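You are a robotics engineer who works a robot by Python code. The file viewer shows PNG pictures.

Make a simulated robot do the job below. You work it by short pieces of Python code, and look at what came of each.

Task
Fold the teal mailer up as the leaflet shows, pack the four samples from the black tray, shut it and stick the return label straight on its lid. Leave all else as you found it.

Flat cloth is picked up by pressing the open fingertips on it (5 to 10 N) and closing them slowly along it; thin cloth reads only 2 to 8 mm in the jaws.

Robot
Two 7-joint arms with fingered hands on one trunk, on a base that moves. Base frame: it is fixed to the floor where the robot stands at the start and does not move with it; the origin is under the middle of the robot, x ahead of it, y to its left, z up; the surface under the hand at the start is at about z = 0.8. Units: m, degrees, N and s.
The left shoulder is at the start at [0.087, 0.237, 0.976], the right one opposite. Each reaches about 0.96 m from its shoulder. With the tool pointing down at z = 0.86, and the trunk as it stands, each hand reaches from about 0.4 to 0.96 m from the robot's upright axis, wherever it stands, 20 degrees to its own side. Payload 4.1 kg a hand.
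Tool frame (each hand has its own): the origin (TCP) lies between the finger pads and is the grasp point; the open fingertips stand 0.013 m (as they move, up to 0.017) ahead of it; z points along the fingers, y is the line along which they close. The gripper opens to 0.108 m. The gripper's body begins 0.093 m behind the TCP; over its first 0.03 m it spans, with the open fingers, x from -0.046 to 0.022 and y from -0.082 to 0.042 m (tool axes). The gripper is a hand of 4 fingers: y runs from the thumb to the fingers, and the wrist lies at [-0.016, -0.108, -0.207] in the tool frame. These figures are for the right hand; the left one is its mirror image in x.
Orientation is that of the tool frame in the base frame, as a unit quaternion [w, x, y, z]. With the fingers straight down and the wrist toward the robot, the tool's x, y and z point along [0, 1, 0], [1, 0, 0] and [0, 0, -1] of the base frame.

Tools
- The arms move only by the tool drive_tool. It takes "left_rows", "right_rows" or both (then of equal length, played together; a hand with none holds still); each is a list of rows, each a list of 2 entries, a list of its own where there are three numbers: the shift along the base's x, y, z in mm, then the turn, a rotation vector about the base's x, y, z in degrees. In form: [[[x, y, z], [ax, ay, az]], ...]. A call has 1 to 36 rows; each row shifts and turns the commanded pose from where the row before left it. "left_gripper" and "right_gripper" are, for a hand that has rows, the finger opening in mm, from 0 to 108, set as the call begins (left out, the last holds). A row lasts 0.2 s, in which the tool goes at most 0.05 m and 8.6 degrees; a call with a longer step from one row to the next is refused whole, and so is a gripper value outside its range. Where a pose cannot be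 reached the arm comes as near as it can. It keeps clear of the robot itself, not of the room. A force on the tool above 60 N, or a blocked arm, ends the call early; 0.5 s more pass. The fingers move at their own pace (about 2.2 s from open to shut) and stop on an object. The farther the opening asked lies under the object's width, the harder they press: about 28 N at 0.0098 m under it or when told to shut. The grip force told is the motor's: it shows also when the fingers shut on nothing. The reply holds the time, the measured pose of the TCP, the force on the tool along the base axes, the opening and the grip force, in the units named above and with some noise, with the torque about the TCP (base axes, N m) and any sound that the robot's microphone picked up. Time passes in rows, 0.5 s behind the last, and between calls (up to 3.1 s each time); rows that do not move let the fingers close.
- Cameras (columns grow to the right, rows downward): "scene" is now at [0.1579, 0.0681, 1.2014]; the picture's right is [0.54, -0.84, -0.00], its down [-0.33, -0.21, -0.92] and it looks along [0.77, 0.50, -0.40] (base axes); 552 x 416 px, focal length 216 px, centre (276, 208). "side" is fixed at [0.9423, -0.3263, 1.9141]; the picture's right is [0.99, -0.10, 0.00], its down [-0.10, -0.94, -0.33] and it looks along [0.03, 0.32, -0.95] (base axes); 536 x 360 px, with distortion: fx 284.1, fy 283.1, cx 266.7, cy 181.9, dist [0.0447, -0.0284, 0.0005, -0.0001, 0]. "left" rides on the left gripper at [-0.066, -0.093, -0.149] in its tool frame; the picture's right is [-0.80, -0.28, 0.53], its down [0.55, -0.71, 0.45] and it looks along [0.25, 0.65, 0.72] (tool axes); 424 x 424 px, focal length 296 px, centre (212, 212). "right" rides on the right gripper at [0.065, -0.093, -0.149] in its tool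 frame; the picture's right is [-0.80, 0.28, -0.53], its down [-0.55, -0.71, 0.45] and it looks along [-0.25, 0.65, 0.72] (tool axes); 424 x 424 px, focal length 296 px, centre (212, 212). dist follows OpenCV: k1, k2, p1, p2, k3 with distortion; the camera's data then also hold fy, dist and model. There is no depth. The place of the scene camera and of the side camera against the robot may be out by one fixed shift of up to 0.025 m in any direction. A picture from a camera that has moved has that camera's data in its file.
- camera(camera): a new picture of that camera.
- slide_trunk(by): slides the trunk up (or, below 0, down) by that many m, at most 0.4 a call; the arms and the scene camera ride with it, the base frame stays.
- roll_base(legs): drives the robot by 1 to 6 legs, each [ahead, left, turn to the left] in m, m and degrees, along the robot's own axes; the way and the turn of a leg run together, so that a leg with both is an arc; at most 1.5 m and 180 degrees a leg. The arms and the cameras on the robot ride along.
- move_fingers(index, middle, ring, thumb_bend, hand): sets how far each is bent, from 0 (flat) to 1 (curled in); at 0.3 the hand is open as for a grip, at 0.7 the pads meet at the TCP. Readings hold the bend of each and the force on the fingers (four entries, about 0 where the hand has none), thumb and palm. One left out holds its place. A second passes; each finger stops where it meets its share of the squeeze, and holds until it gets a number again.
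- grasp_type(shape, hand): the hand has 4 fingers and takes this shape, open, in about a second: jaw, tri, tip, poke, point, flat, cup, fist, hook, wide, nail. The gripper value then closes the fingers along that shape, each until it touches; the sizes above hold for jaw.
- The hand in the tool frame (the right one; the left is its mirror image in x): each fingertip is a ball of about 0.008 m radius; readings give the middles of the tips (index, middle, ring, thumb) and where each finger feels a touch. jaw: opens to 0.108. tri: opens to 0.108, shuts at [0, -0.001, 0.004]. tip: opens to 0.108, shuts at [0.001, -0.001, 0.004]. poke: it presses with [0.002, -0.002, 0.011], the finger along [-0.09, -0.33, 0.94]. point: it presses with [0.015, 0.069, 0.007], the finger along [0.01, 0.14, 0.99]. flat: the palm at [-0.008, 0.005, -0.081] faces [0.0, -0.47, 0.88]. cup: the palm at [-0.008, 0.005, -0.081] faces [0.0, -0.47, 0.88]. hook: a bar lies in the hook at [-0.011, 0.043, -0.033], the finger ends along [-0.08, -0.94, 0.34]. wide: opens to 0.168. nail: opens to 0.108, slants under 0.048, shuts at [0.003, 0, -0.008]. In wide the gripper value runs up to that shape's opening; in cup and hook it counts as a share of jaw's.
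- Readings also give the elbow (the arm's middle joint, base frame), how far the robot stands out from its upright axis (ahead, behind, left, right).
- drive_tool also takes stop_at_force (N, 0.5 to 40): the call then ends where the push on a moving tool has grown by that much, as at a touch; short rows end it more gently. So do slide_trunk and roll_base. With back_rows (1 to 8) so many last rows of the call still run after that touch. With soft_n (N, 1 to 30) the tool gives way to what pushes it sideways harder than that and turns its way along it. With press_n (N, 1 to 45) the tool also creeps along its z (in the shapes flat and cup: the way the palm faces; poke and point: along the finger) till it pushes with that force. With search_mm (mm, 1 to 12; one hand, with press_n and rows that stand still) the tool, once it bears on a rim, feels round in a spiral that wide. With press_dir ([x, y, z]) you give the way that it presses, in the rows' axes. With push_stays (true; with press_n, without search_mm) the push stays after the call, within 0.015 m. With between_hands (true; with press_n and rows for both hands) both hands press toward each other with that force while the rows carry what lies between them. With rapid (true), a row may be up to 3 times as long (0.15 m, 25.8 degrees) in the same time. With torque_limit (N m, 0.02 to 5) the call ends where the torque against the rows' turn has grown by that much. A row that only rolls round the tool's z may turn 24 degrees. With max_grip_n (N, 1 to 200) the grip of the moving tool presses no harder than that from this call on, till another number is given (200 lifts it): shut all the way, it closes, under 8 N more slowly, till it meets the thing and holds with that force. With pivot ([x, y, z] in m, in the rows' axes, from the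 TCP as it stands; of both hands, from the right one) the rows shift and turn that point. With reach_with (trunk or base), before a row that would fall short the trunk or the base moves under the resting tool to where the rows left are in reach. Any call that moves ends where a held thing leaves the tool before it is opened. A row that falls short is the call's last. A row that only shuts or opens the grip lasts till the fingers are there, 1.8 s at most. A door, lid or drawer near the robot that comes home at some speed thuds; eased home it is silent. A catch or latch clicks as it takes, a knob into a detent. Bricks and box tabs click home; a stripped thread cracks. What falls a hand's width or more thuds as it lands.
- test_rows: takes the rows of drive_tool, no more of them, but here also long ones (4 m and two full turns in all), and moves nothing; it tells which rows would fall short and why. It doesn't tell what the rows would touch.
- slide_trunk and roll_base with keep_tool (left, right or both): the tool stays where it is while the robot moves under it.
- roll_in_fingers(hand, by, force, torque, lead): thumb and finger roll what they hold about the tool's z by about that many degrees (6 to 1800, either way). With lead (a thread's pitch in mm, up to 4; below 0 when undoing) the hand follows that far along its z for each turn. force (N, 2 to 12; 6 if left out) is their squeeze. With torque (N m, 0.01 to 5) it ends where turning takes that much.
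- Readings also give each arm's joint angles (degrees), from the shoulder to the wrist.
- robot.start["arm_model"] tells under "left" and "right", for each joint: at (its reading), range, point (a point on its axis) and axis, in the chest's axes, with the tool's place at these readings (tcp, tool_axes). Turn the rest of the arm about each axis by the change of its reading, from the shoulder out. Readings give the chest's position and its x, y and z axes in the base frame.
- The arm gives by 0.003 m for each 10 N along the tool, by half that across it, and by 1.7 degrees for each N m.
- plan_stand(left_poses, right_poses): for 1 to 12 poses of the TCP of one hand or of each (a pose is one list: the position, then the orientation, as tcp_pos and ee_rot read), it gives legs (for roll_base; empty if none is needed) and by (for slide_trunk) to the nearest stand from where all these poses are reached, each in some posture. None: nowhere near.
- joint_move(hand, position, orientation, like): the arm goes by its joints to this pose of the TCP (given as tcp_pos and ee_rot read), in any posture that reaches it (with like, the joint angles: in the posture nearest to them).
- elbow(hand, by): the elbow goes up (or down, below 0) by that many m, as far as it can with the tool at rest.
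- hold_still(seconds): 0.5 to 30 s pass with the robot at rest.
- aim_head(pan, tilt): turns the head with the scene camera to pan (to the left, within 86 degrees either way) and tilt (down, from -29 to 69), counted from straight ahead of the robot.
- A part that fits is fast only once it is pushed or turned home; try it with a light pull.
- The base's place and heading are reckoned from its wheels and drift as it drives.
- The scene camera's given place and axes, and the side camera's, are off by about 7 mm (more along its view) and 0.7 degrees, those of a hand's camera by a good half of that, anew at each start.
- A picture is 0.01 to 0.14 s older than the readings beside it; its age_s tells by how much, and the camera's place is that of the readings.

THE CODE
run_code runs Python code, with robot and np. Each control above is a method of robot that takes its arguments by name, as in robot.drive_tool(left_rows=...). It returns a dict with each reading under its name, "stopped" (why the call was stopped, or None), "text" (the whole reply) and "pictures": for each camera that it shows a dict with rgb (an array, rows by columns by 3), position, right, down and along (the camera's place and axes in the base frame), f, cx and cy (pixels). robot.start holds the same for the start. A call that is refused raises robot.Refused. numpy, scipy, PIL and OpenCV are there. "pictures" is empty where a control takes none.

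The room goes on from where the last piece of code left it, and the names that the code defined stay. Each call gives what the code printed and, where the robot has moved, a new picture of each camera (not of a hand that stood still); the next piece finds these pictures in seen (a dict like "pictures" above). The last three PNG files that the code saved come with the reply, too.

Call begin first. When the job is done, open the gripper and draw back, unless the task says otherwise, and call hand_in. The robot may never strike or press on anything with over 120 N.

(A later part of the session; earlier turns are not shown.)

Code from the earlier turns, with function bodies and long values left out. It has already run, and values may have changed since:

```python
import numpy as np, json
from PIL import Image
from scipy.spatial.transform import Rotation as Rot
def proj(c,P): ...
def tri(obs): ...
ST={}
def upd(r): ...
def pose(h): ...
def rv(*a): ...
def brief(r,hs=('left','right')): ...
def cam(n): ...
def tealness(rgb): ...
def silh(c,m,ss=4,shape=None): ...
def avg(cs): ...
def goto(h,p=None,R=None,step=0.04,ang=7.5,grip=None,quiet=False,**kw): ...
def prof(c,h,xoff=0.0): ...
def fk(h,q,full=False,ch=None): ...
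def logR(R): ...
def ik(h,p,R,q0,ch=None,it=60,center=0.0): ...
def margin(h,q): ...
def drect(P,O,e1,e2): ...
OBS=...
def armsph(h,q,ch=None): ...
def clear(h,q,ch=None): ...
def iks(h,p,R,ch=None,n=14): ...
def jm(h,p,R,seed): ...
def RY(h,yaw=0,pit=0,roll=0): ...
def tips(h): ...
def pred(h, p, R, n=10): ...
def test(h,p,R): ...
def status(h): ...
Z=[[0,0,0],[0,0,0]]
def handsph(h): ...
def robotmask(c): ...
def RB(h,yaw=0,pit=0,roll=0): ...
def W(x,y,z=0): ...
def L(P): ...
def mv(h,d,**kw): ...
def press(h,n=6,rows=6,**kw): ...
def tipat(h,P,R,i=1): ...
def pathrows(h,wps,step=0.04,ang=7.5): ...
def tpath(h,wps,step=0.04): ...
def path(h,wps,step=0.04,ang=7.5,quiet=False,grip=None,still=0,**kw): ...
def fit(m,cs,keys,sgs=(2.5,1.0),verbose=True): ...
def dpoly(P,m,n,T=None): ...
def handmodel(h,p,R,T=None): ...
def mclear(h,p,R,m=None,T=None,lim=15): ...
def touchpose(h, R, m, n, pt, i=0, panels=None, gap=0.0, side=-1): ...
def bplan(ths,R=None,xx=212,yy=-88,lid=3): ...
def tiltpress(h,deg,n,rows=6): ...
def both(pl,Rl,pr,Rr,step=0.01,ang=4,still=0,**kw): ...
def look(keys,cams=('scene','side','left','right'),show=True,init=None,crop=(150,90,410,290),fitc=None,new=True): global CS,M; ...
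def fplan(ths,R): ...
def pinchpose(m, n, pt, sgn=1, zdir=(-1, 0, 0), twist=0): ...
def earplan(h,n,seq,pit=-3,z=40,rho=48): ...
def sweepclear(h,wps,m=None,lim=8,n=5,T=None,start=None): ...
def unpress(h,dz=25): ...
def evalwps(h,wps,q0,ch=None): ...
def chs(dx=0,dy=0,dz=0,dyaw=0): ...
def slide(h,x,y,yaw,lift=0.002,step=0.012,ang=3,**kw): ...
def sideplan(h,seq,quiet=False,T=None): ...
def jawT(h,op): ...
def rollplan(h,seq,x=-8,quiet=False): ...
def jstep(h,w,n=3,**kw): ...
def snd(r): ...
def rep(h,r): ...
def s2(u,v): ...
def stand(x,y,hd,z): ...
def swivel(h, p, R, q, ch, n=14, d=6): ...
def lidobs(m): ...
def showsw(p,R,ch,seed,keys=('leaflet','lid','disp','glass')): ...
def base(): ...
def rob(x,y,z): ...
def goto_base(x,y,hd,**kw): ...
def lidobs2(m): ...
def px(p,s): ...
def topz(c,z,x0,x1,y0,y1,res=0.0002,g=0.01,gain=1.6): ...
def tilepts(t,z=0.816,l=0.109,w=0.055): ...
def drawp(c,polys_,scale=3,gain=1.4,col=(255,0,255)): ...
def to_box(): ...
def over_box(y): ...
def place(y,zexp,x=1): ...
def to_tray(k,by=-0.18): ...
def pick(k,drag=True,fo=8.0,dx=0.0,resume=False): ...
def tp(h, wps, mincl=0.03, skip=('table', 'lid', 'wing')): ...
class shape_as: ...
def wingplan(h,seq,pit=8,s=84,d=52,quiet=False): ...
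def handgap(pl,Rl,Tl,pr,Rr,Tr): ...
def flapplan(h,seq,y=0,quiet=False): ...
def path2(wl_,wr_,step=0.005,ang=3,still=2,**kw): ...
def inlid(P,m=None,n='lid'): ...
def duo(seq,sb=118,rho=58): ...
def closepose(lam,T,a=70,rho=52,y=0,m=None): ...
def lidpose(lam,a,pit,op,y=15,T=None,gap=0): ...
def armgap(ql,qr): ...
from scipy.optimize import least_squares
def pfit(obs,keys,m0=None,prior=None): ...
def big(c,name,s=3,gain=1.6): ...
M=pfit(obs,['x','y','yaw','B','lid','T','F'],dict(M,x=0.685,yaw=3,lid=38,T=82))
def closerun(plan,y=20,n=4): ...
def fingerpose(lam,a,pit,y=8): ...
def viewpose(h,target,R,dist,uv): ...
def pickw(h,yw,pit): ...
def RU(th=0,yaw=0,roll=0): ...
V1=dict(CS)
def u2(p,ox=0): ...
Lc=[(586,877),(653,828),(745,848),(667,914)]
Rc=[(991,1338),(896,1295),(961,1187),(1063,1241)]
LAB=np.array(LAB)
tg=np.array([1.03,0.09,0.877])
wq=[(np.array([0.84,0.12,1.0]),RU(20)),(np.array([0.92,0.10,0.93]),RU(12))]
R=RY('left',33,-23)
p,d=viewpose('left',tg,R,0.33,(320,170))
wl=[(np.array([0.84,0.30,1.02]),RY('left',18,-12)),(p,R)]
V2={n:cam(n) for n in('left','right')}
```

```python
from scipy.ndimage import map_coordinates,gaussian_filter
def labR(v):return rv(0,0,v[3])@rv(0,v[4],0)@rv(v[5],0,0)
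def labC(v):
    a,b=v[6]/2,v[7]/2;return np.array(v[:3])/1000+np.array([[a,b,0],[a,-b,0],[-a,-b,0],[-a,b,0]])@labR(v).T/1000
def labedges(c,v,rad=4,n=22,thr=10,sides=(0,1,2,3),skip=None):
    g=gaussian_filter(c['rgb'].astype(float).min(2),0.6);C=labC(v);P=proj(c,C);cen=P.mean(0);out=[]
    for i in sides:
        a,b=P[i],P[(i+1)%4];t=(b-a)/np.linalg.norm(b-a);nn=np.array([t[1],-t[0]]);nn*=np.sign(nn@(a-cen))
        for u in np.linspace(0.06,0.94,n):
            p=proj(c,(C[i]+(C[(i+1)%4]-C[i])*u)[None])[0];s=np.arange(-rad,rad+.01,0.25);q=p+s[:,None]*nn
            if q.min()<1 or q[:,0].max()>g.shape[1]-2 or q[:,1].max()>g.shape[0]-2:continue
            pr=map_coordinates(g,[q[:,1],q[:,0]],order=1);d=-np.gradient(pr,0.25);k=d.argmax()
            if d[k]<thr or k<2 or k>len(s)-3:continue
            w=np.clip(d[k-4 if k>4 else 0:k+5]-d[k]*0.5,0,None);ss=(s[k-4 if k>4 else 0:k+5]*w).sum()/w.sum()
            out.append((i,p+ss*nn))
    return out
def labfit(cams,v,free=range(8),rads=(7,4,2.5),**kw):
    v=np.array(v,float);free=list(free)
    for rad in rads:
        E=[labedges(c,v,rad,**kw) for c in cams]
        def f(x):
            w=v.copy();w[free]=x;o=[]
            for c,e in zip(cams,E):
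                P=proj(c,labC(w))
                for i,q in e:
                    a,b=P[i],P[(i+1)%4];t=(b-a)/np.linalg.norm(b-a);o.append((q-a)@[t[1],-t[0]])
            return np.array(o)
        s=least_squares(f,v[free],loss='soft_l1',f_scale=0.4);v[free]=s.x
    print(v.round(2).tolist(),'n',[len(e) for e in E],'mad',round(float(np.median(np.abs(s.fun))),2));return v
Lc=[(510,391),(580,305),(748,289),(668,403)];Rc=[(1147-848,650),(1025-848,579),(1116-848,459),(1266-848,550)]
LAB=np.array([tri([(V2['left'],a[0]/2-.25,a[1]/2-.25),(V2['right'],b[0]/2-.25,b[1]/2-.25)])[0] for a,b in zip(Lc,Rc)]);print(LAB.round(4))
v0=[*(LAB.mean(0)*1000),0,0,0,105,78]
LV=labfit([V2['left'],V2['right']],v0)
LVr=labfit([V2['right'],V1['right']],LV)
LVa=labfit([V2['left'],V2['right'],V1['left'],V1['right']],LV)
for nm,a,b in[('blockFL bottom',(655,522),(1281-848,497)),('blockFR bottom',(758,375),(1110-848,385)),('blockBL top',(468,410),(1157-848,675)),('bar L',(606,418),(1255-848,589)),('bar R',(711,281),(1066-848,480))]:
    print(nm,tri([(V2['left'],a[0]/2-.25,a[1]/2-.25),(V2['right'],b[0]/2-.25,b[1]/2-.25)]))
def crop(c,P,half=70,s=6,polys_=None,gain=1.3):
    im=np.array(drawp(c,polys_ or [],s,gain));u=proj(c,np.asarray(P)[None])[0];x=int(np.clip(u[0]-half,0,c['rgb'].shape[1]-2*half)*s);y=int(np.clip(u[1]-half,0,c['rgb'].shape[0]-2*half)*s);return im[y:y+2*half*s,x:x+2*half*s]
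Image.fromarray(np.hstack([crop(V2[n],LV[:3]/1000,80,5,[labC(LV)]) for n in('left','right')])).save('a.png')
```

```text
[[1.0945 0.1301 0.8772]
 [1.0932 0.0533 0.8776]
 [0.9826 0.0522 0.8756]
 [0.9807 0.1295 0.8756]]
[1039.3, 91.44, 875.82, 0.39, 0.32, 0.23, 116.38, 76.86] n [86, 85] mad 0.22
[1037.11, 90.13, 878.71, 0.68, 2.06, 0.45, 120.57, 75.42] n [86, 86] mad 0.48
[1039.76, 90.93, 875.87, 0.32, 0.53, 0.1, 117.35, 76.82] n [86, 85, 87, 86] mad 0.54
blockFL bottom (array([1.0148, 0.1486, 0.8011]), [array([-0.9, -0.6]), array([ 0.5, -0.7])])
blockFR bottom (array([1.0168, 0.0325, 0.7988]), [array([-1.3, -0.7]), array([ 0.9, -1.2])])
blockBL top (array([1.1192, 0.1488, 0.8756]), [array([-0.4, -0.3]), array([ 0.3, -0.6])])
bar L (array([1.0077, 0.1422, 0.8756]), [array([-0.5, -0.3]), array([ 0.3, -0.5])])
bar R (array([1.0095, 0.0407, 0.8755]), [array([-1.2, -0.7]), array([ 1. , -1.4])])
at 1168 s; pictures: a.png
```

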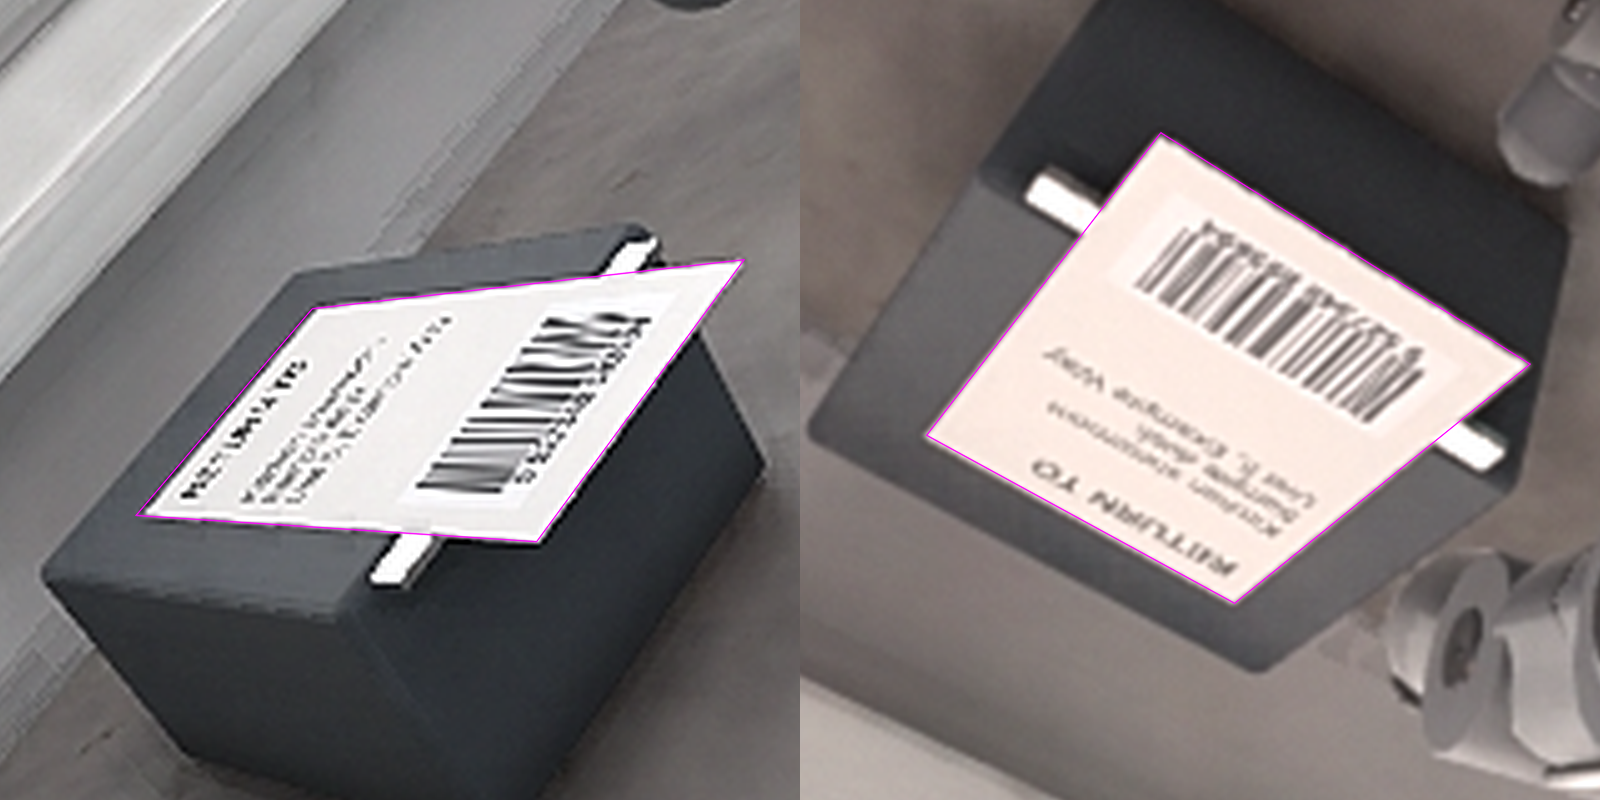

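```python
import os,glob
print(os.getcwd());print([(f,os.path.getsize(f)) for f in sorted(glob.glob('*.png'),key=os.path.getmtime)])
def iscam(v):return isinstance(v,dict) and 'rgb' in v
out=[]
for k,v in list(globals().items()):
    if iscam(v):out.append((k,np.round(v['position'],2).tolist(),np.round(v['along'],2).tolist()))
    elif isinstance(v,dict) and any(iscam(x) for x in v.values()):out.append((k,[kk for kk in v]))
    elif isinstance(v,list) and v and any(iscam(x) for x in v):out.append((k,len(v)))
for o in out:print(o)
```

```text
/workdir/runs/start0
[('l0.png', 1196887), ('l1.png', 897583), ('l2.png', 560147), ('t0.png', 746892), ('t1.png', 901661), ('right.png', 1988221), ('left.png', 2304368), ('c.png', 1671309), ('w.png', 1466630), ('a0.png', 1242826), ('a1.png', 1220859), ('b.png', 791723), ('v.png', 2373755), ('a.png', 876378)]
('seen', ['scene', 'right', 'left', 'side'])
('S0', ['scene', 'right', 'left', 'side'])
('sc', [0.16, -0.06, 1.19], [0.76, -0.44, -0.47])
('L1', [0.41, -0.27, 1.15], [0.81, -0.25, -0.52])
('Ls', 3)
('C1', [0.14, 0.06, 1.37], [0.63, 0.44, -0.65])
('sd', [0.94, -0.33, 1.91], [0.03, 0.32, -0.95])
('V', 3)
('SC0', 3)
('SD0', 3)
('CS', ['scene', 'side', 'left', 'right'])
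('c1', [0.41, 0.43, 1.01], [0.37, -0.28, -0.89])
('ims', 2)
('LOOK', 2)
('c127', [0.67, 0.18, 1.21], [0.59, 0.27, -0.76])
('c2', [0.66, 0.41, 1.21], [0.61, -0.21, -0.76])
('c0', [0.72, 0.5, 1.03], [0.23, -0.45, -0.86])
('V1', ['scene', 'side', 'left', 'right'])
('V2', ['left', 'right'])
at 1168 s; pictures: none, as the robot has not moved
```

View /workdir/runs/start0/l2.png

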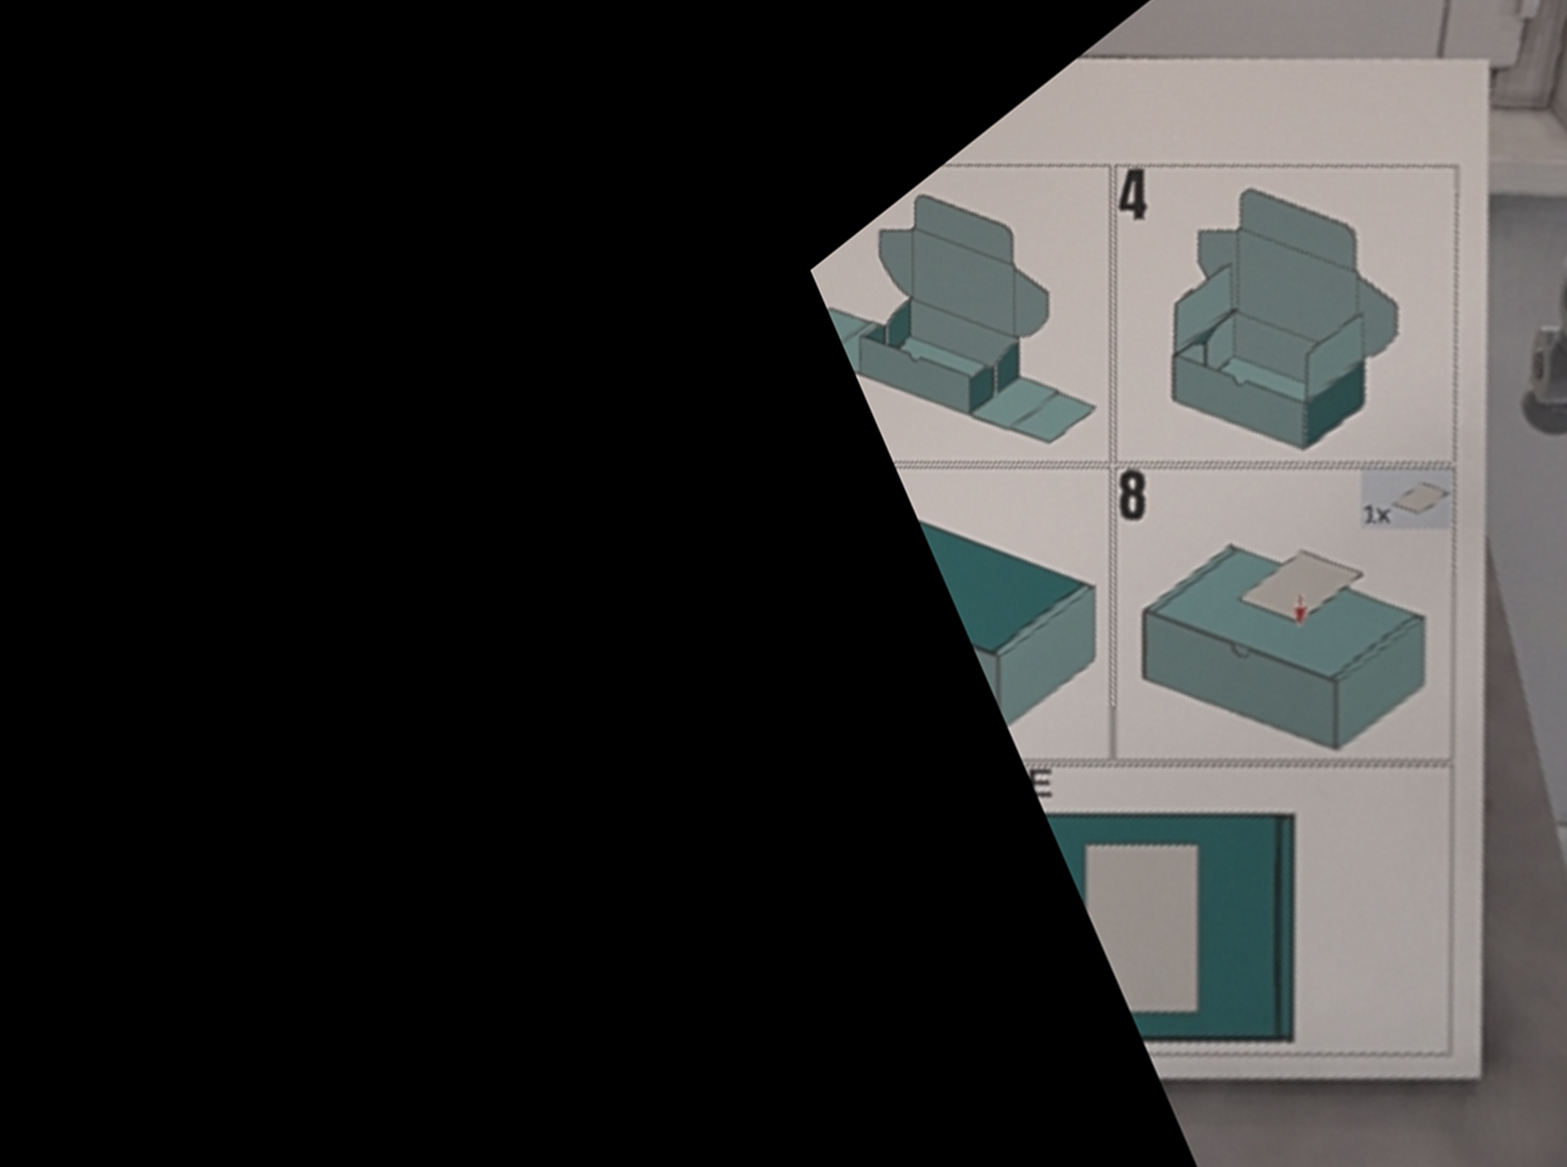

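View /workdir/runs/start0/l1.png

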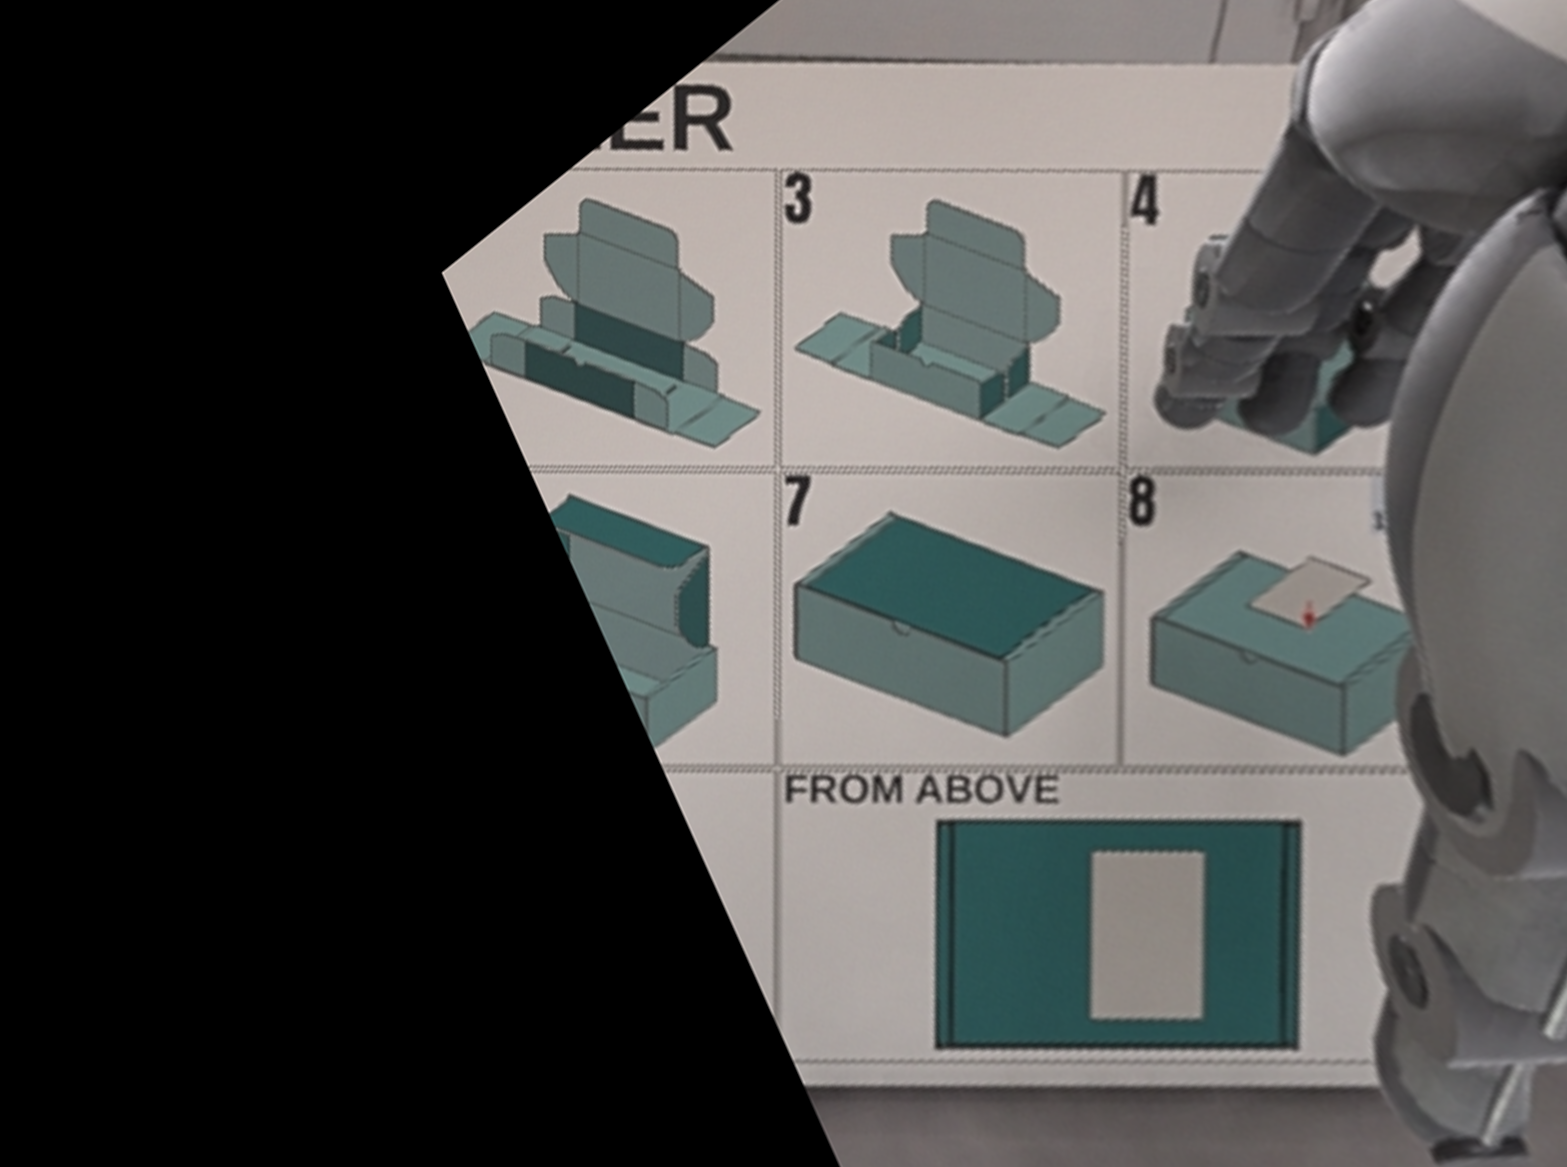

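View /workdir/runs/start0/l0.png

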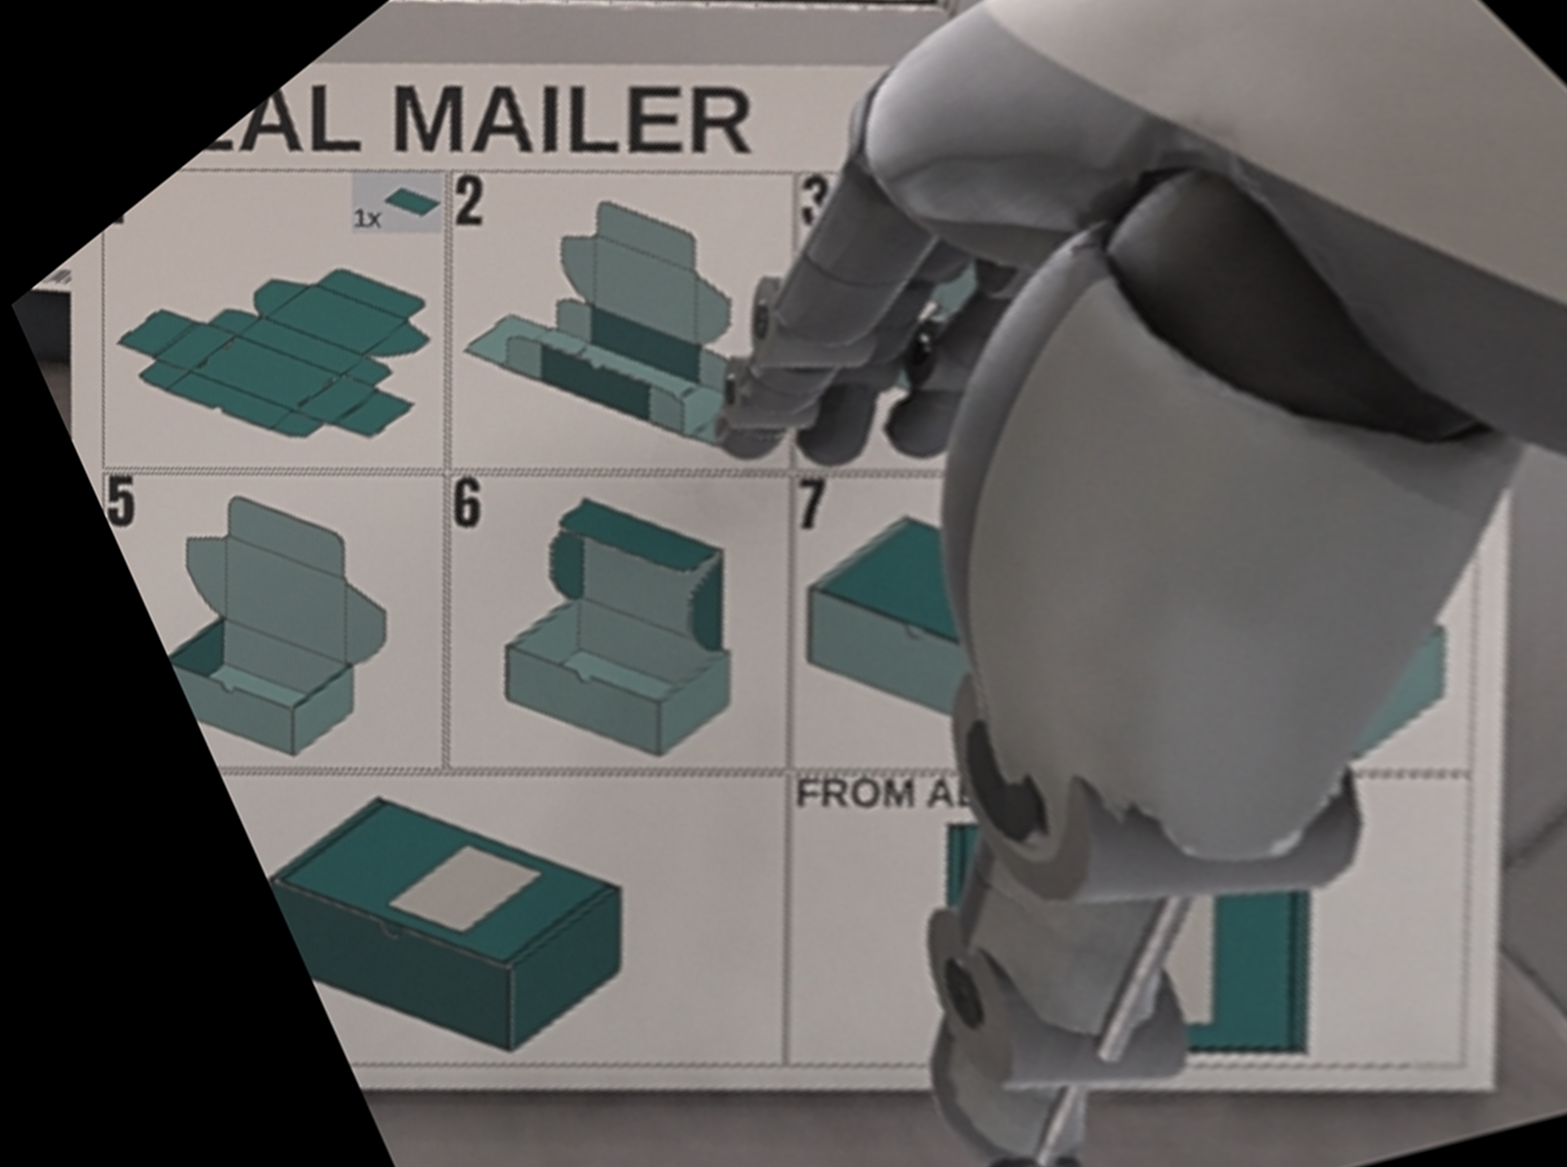

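```python
Rk=RU(4,0.4);pk=np.array([0.9885,0.0912,0.8765])
wq=[(pk+[-0.045,0,0.012],RU(8,0.4)),(pk+[-0.028,0,0.0],Rk)]
print(mclear('right',pk,Rk,T=jawT('right',26),lim=40));sweepclear('right',wq,T=jawT('right',26),lim=30)
assert tp('right',wq+[(pk,Rk)],mincl=0.025)
path('right',wq,step=0.012,grip=26,still=3,stop_at_force=5);status('right');print(armgap(ST['left_joint angles'],ST['right_joint angles']))
V3={n:cam(n) for n in('left','right')}
LV3=labfit([V3['left'],V3['right']],LV,free=range(4))
print(np.round(tips('right')*1000,1))
def tipcirc(h):
    return [t+0.008*np.c_[np.cos(np.linspace(0,6.28,16)),np.zeros(16),np.sin(np.linspace(0,6.28,16))] for t in tips(h)]
Image.fromarray(np.hstack([crop(V3[n],[0.985,0.09,0.875],100,4,[labC(LV3)]+tipcirc('right')) for n in('left','right')])).save('a.png')
```

```text
{'table': ('Rd', 20)}
sweep [{}, {'table': ('Rd', 20)}]
right pred q [ 55.  34. -84.  64.  13. -37. -92.] err 0.0001 margin 57 {'leaflet': 0.067, 'table': 0.034, 'disp': 0.06, 'lid': 0.07, 'boxR': 0.07}
    every row is in reach
right p [0.9598 0.0922 0.8762] F [1.0, -0.3, 1.0] op 0.0247 gf 0.0 ff [0.0, 0.1, 0.0, 0.1, 0.0, 0.0]
  TXT: right joints allow a turn about the tool's z of: [140.0, -110.0]
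  err mm [-0.7  1.  -0.3] deg [-0.2 -0.  -0.1] meanF [0.07, 0.08, -0.13] touch None
right q [53.3, 37.5, -83.1, 72.5, 9.4, -41.8, -89.5] elb [0.5106, -0.0893, 1.1264] {'glass': 0.53, 'rack': 0.51, 'leaflet': 0.067, 'leaflet2': 0.576, 'window': 0.273, 'table': 0.037, 'disp': 0.089, 'lid': 0.071, 'boxR': 0.071}
0.105
[1037.88, 92.47, 876.95, 0.44, 0.32, 0.23, 116.38, 76.86] n [83, 70] mad 0.36
[[964.   83.8 855.9]
 [961.6 102.8 855.5]
 [957.8 119.3 854.9]
 [964.7  93.7 898.7]]
at 1171 s; pictures: scene, right, side, a.png
```

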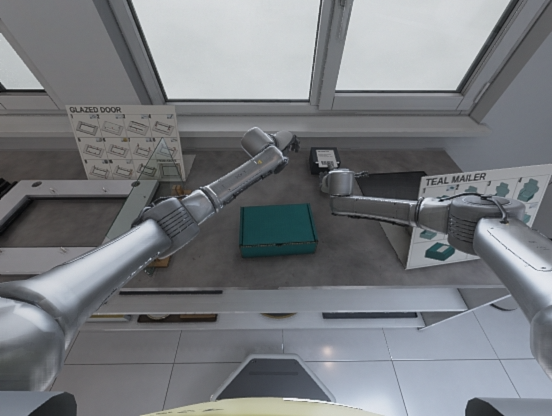

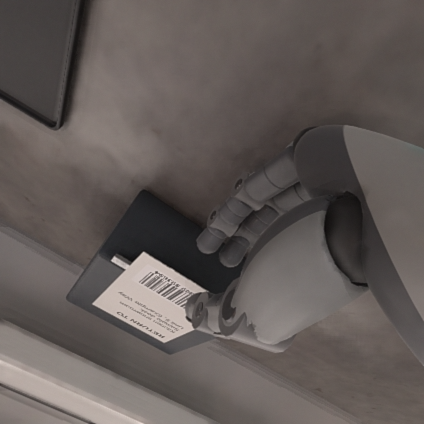

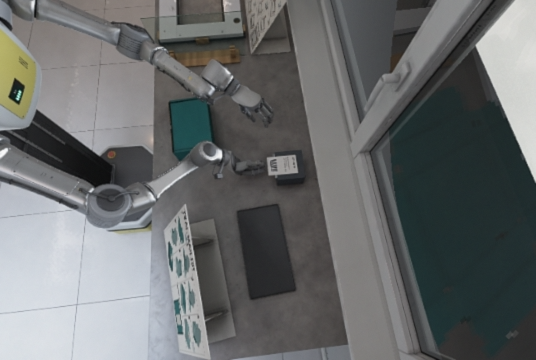

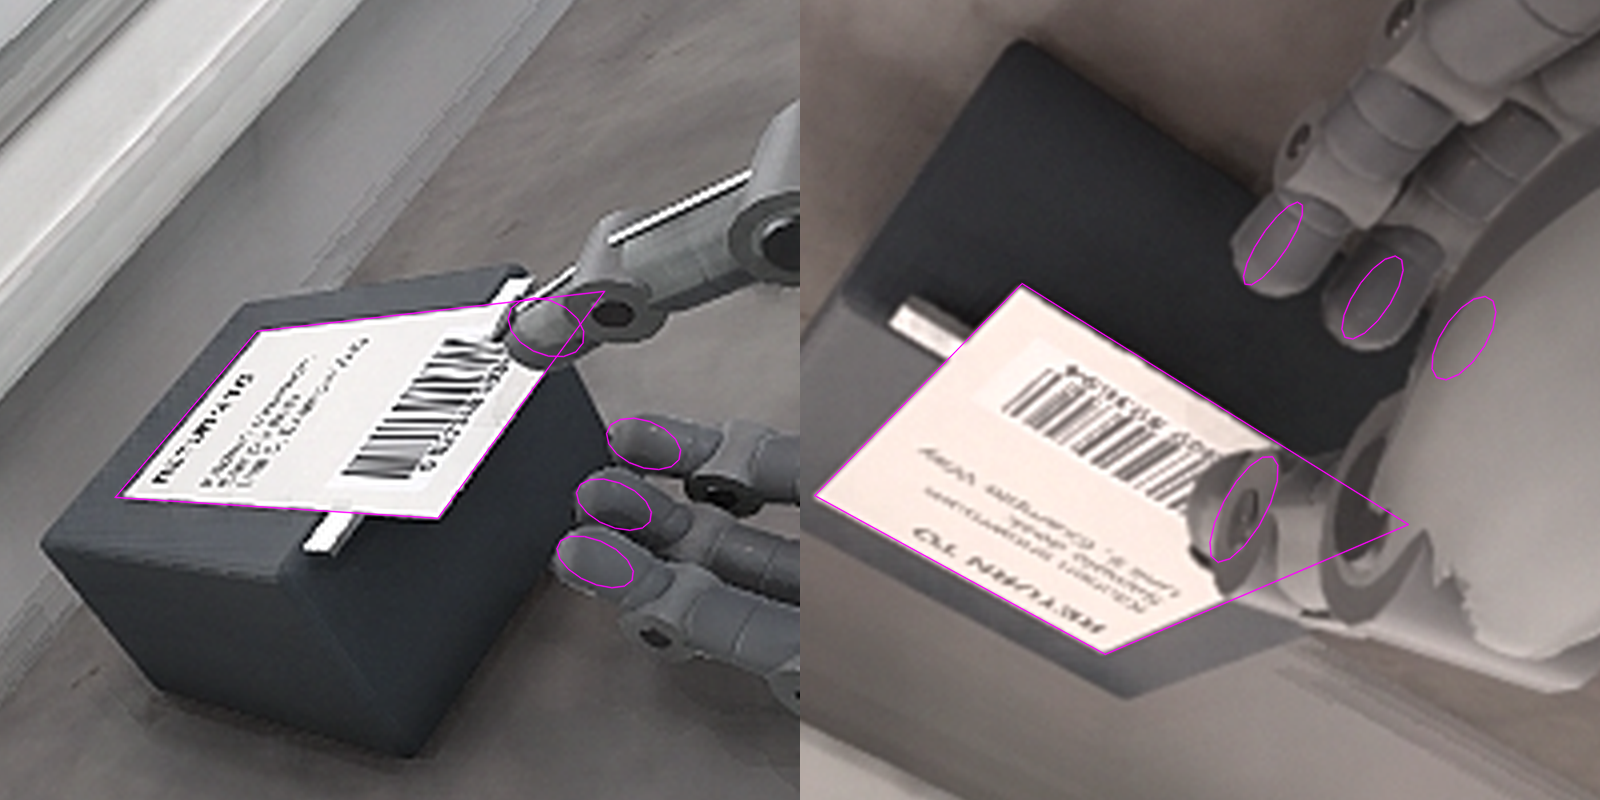

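```python
pk=np.array([0.9880,0.0918,0.8765])
r=path('right',[(pk,Rk)],step=0.004,still=3,stop_at_force=3)
print(np.round(tips('right')*1000,1))
if not r['stopped']:
    r=upd(robot.drive_tool(right_rows=[Z]*12,right_gripper=0,max_grip_n=10));rep('right',r);print(r.get('right_touch'),r['right_fingertips'])
V4={n:cam(n) for n in('left','right')}
Image.fromarray(np.hstack([crop(V4[n],[1.0,0.09,0.875],100,4,[labC(LV3)]+tipcirc('right')) for n in('left','right')])).save('a.png')
```

```text
right p [0.9887 0.0921 0.8769] F [-0.6, -0.1, 0.4] op 0.0247 gf 0.0 ff [0.0, 0.0, 0.0, 0.1, 0.1, 0.0]
  TXT: right joints allow a turn about the tool's z of: [110.0, -90.0]
  err mm [0.7 0.3 0.4] deg [-0.2 -0.  -0.1] meanF [-0.01, 0.28, -0.28] touch None
[[992.9  83.7 856.6]
 [990.5 102.7 856.2]
 [986.7 119.2 855.6]
 [993.6  93.6 899.4]]
op 0.0 f [ 288. -234.   72.] th [ 288. -236.   84.] F [-0.11, -0.17, 0.04] ff [5.4, 1.1, 1.3, 0.0, 7.9, 0.0] gf 10.7 []
[[0.0089, 0.0007, 0.0043], [-0.0092, -0.0016, 0.0026], [-0.027, -0.0021, 0.0001], [0.0012, -0.001, 0.0027]] [[0.008, 0.0051, 0.0035], [-0.0103, 0.0049, 0.0027], [-0.027, 0.0034, 0.0002], [0.0004, -0.007, 0.0027]]
at 1178 s; pictures: scene, right, side, a.png
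```

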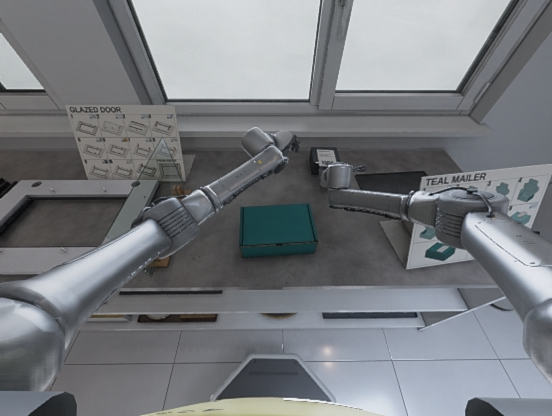

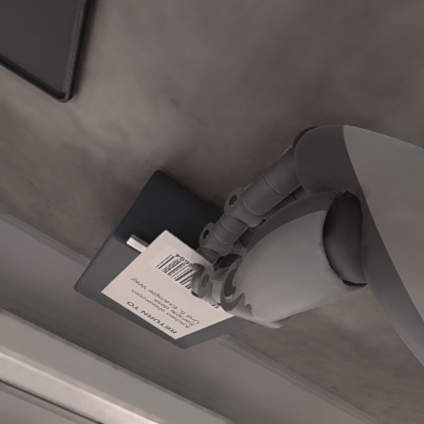

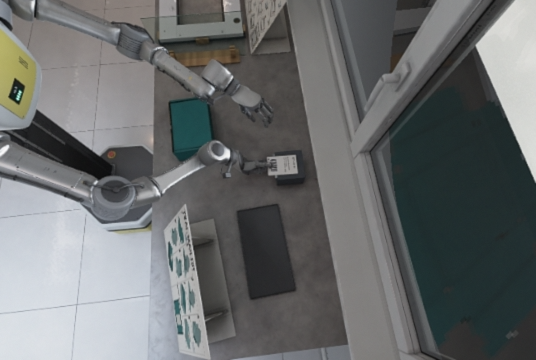

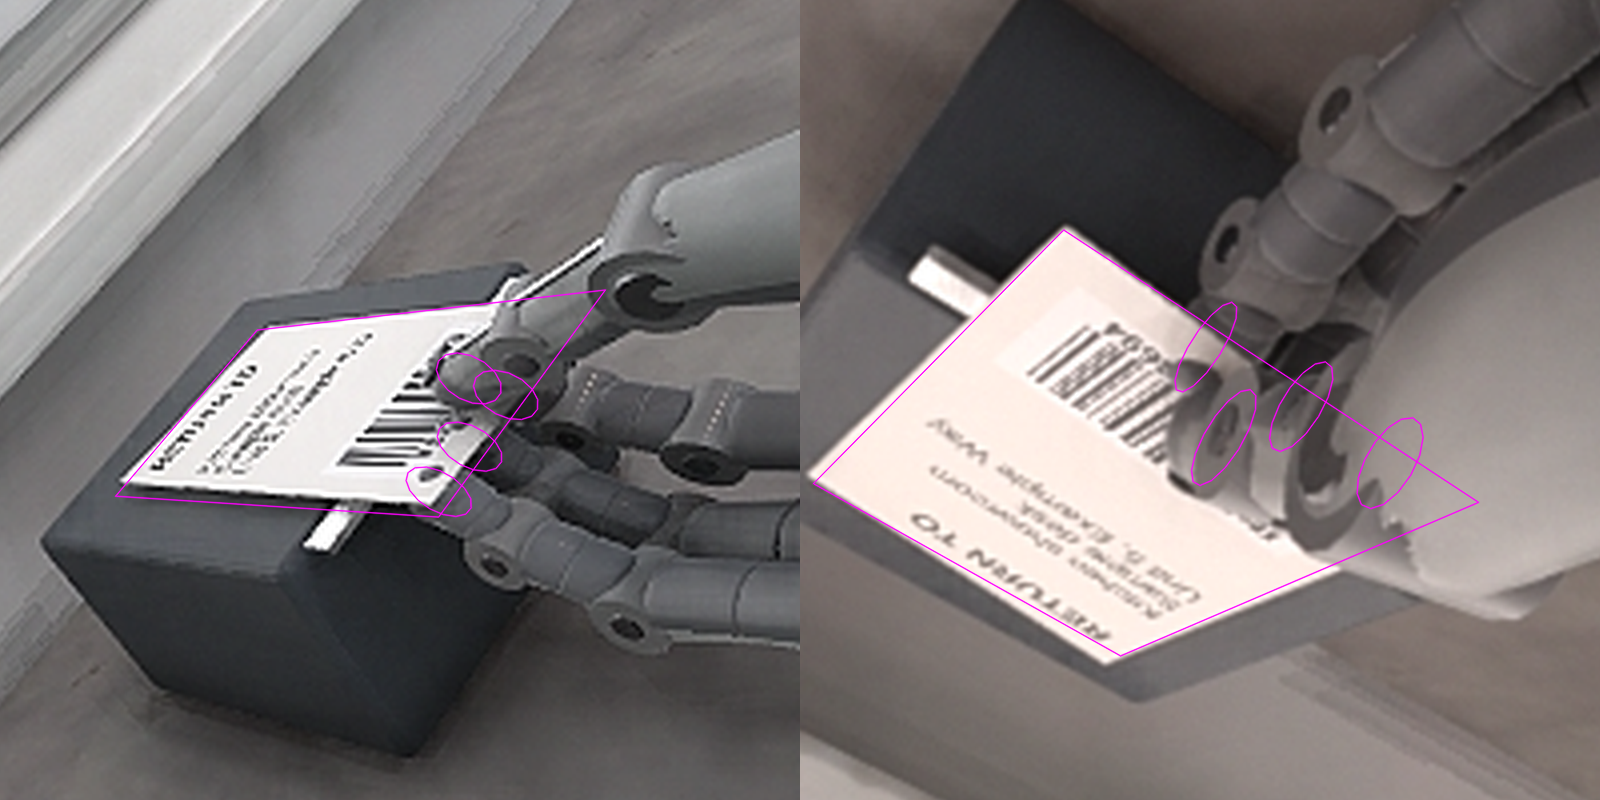

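```python
r=upd(robot.drive_tool(right_rows=[[[-1,0,2],[0,0,0]]]*5+[[[-3,0,4],[0,0,0]]]*6+[Z]*3,stop_at_force=4));brief(r,('right',));rep('right',r);print(r.get('right_touch'))
V5={n:cam(n) for n in('left','right','side')}
d=(pose('right')[0]-pk)*1000
LV5=labfit([V5['left'],V5['right']],[LV3[0]+d[0],LV3[1]+d[1],LV3[2]+d[2]+3,0.4,0,4,116.4,76.9],free=range(6),rads=(9,6,3.5,2.5))
Image.fromarray(np.hstack([crop(V5[n],LV5[:3]/1000-[0.02,0,0],100,4,[labC(LV5)]) for n in('left','right')])).save('a.png')
```

```text
right p [0.9664 0.093  0.9097] F [-1.0, 0.1, -0.6] op 0.0 gf 9.9 ff [5.2, 1.1, 1.1, 0.0, 7.4, 0.1]
  TXT: right joints allow a turn about the tool's z of: [340.0, -140.0]
op 0.0 f [ 265. -232.  104.] th [ 266. -233.  116.] F [0.07, 0.11, 0.29] ff [5.2, 1.1, 1.1, 0.0, 7.4, 0.1] gf 9.9 []
[[0.0088, 0.0003, 0.0041], [-0.0083, -0.0005, 0.0024], [-0.0264, -0.002, -0.0003], [0.0009, -0.001, 0.002]]
[1014.57, 92.09, 911.13, -0.46, 2.03, 3.11, 116.4, 76.9] n [77, 71] mad 0.23
at 1181 s; pictures: scene, right, side, a.png
```

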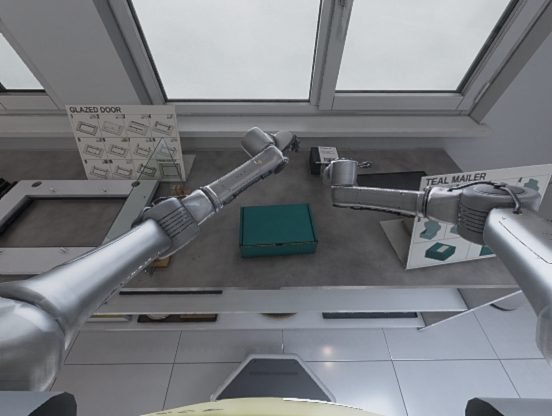

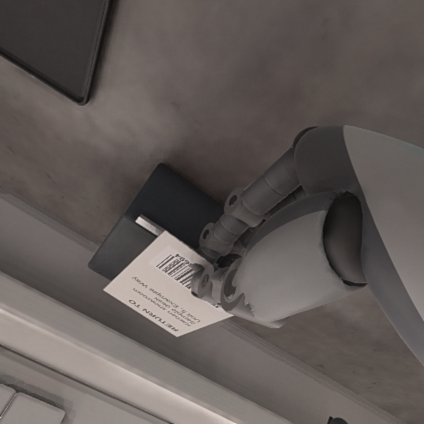

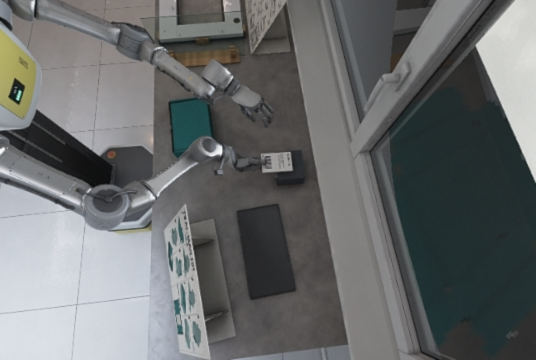

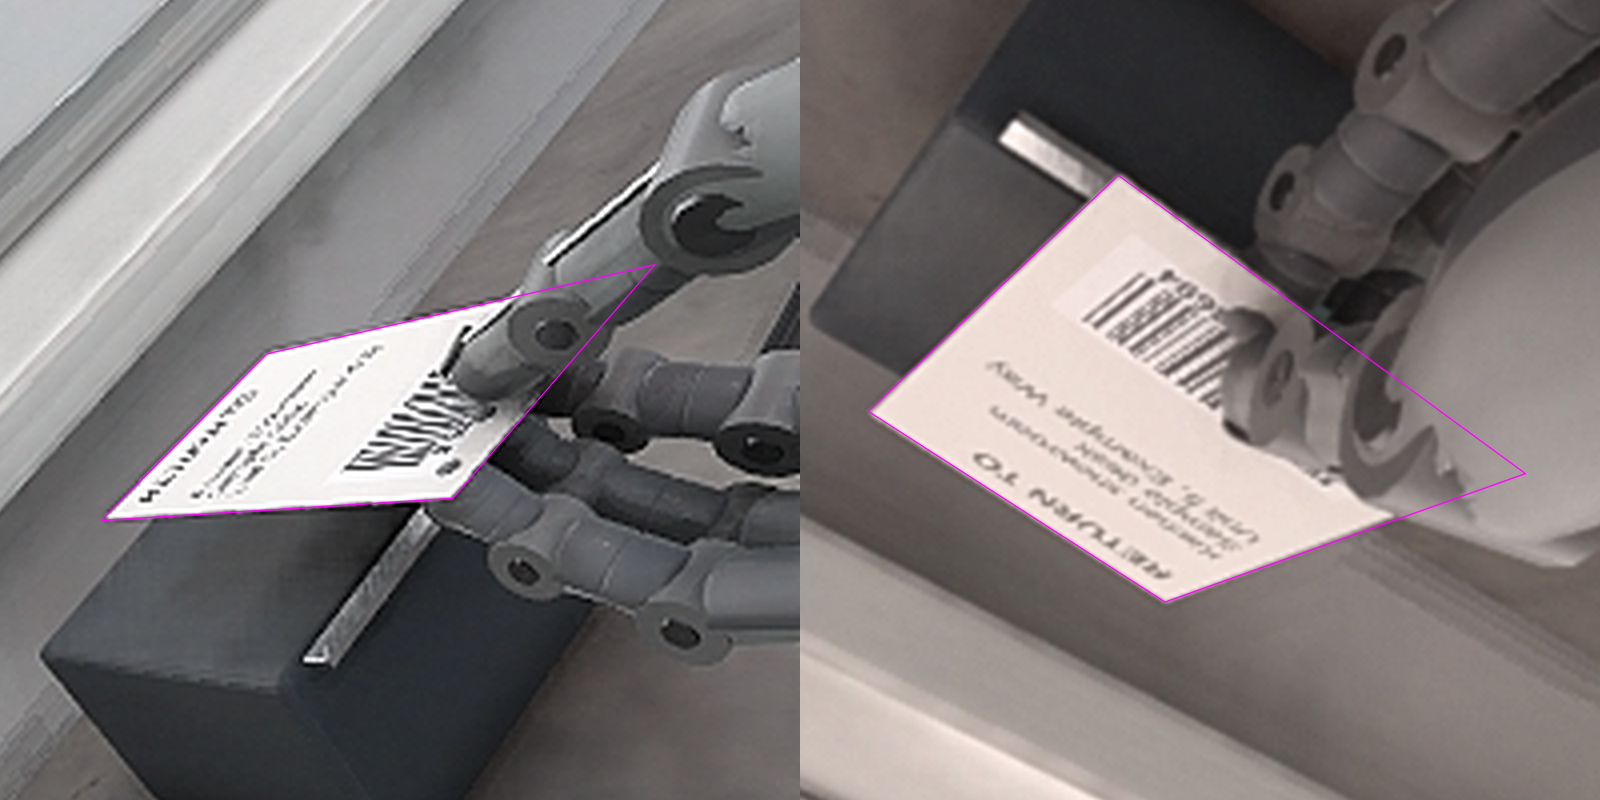

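```python
pr,Rr=pose('right');RelR=Rr.T@labR(LV5);Relp=Rr.T@(np.array(LV5[:3])/1000-pr);print(Relp.round(4),np.degrees(logR(RelR@ (RU(0).T).T)).round(2))
LL,LW=116.4,76.9;ZL=83.0
def layp(alpha,gap=0,dx=0,dy=0,dyaw=0,roll=0):
    Rl=rv(0,0,M['yaw']+dyaw)@rv(0,alpha,0)@rv(roll,0,0);far=W(LL/2+dx,-19.4+dy,ZL+0.3+gap);c=far-Rl@[LL/2000,0,0]
    R=Rl@RelR.T;return c-R@Relp,R
def labnow():
    p,R=pose('right');Rl=R@RelR;e=Rot.from_matrix(Rl).as_euler('ZYX',degrees=True);return np.r_[(p+R@Relp)*1000,e,LL,LW]
for a in(14,17,20,23):
    p,R=layp(a);print(a,p.round(3),mclear('right',p,R,lim=14))
POKE=np.array([[-0.002,-0.0005,0.0035],[0.011,0.0,-0.045],[0.03,0,-0.045],[-0.01,-0.03,-0.03]])
p18,R18=layp(19)
for yw in(55,70,85):
    Rp=RB('left',yw,5);pp=W(48,-19,ZL+14);print(yw,handgap(pp,Rp,POKE,p18,R18,None))
    for bx in(-0.1,-0.03,0.04):
        for by in(0.28,0.36):
            ch=stand(bx,by,0,1.2916);a=evalwps('left',[(pp,Rp)],[47,35,-38,96,60,-80,-20],ch);b=evalwps('right',[(p18,R18)],[53,37,-83,100,9,-60,-90],ch)
            A=armsph('left',a[0],ch);B_=armsph('right',b[0],ch);g=(np.linalg.norm(A[:,None,:3]-B_[None,:,:3],axis=2)-A[:,None,3]-B_[None,:,3]).min()
            print('  ',bx,by,a[0],a[1],a[2],a[3].get('glass'),'|',b[0],b[1],b[2],b[3].get('leaflet'),round(g,3))
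```

```text
[ 0.0011 -0.0048  0.0479] [2.06 0.57 3.31]
14 [0.641 0.28  0.906] {'F': ('Md', -11), 'lid': ('Md', -6), 'T': ('Md', -6)}
17 [0.643 0.28  0.911] {'F': ('Md', -5), 'lid': ('Md', 1), 'T': ('Md', 1)}
20 [0.644 0.281 0.917] {'F': ('Md', 2), 'lid': ('Md', 6), 'T': ('Md', 6)}
23 [0.646 0.281 0.922] {'F': ('Md', 9), 'lid': ('Md', 13), 'T': ('Md', 13)}
55 (0.048, 'Td', 'Tt')
   -0.1 0.28 [ 75.   9. -69.  29.  90. -48. -23.] 0.0143 27 None | [ 66.  24. -86.  87.  36. -69. -97.] 0.0 46 None 0.035
   -0.1 0.36 [ 76.   3. -74.  27.  90. -45. -17.] 0.0393 25 None | [ 63.  34. -86.  94.  35. -66. -99.] 0.0 49 None 0.025
   -0.03 0.28 [ 57.  15. -46.  62.  54. -63.  -6.] 0.0 38 None | [ 63.  27. -87. 101.  31. -77. -90.] 0.0 38 None 0.051
   -0.03 0.36 [ 63.   6. -50.  52.  53. -59.  -3.] 0.0 29 None | [ 60.  37. -86. 107.  29. -74. -92.] 0.0 37 None 0.045
   0.04 0.28 [ 49.  21. -48.  84.  47. -68.   6.] 0.0 44 0.091 | [ 60.  28. -90. 112.  27. -85. -83.] 0.0 30 None 0.056
   0.04 0.36 [ 53.  13. -52.  76.  45. -66.  10.] 0.0 36 0.069 | [ 56.  39. -88. 119.  23. -82. -86.] 0.0 25 None 0.052
70 (0.056, 'Tt', 'Tt')
   -0.1 0.28 [ 73.   9. -60.  27.  90. -55. -43.] 0.0341 25 None | [ 66.  24. -86.  87.  36. -69. -97.] 0.0 46 None 0.041
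   -0.1 0.36 [ 75.   3. -65.  27.  90. -52. -37.] 0.0562 25 None | [ 63.  34. -86.  94.  35. -66. -99.] 0.0 49 None 0.027
   -0.03 0.28 [ 61.  14. -45.  55.  66. -64. -27.] 0.0 37 None | [ 63.  27. -87. 101.  31. -77. -90.] 0.0 38 None 0.067
   -0.03 0.36 [ 67.   5. -48.  43.  67. -59. -27.] 0.0 28 None | [ 60.  37. -86. 107.  29. -74. -92.] 0.0 37 None 0.064
   0.04 0.28 [ 51.  21. -48.  80.  59. -67. -13.] 0.0 44 0.086 | [ 60.  28. -90. 112.  27. -85. -83.] 0.0 30 None 0.065
   0.04 0.36 [ 56.  13. -51.  72.  57. -65.  -9.] 0.0 36 0.068 | [ 56.  39. -88. 119.  23. -82. -86.] 0.0 25 None 0.068
85 (0.063, 'Tt', 'Tt')
   -0.1 0.28 [ 73.   9. -54.  27.  90. -63. -59.] 0.0536 25 None | [ 66.  24. -86.  87.  36. -69. -97.] 0.0 46 None 0.048
   -0.1 0.36 [ 74.   3. -58.  27.  90. -59. -54.] 0.0739 25 None | [ 63.  34. -86.  94.  35. -66. -99.] 0.0 49 None 0.04
   -0.03 0.28 [ 66.  12. -45.  43.  77. -68. -50.] 0.0 35 None | [ 63.  27. -87. 101.  31. -77. -90.] 0.0 38 None 0.075
   -0.03 0.36 [ 77.  -0. -55.  21.  91. -61. -56.] 0.0042 19 None | [ 60.  37. -86. 107.  29. -74. -92.] 0.0 37 None 0.068
   0.04 0.28 [ 55.  21. -48.  74.  71. -69. -32.] 0.0 44 0.089 | [ 60.  28. -90. 112.  27. -85. -83.] 0.0 30 None 0.093
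   0.04 0.36 [ 60.  13. -51.  66.  69. -66. -29.] 0.0 36 0.076 | [ 56.  39. -88. 119.  23. -82. -86.] 0.0 25 None 0.096
at 1181 s; pictures: none, as the robot has not moved
```

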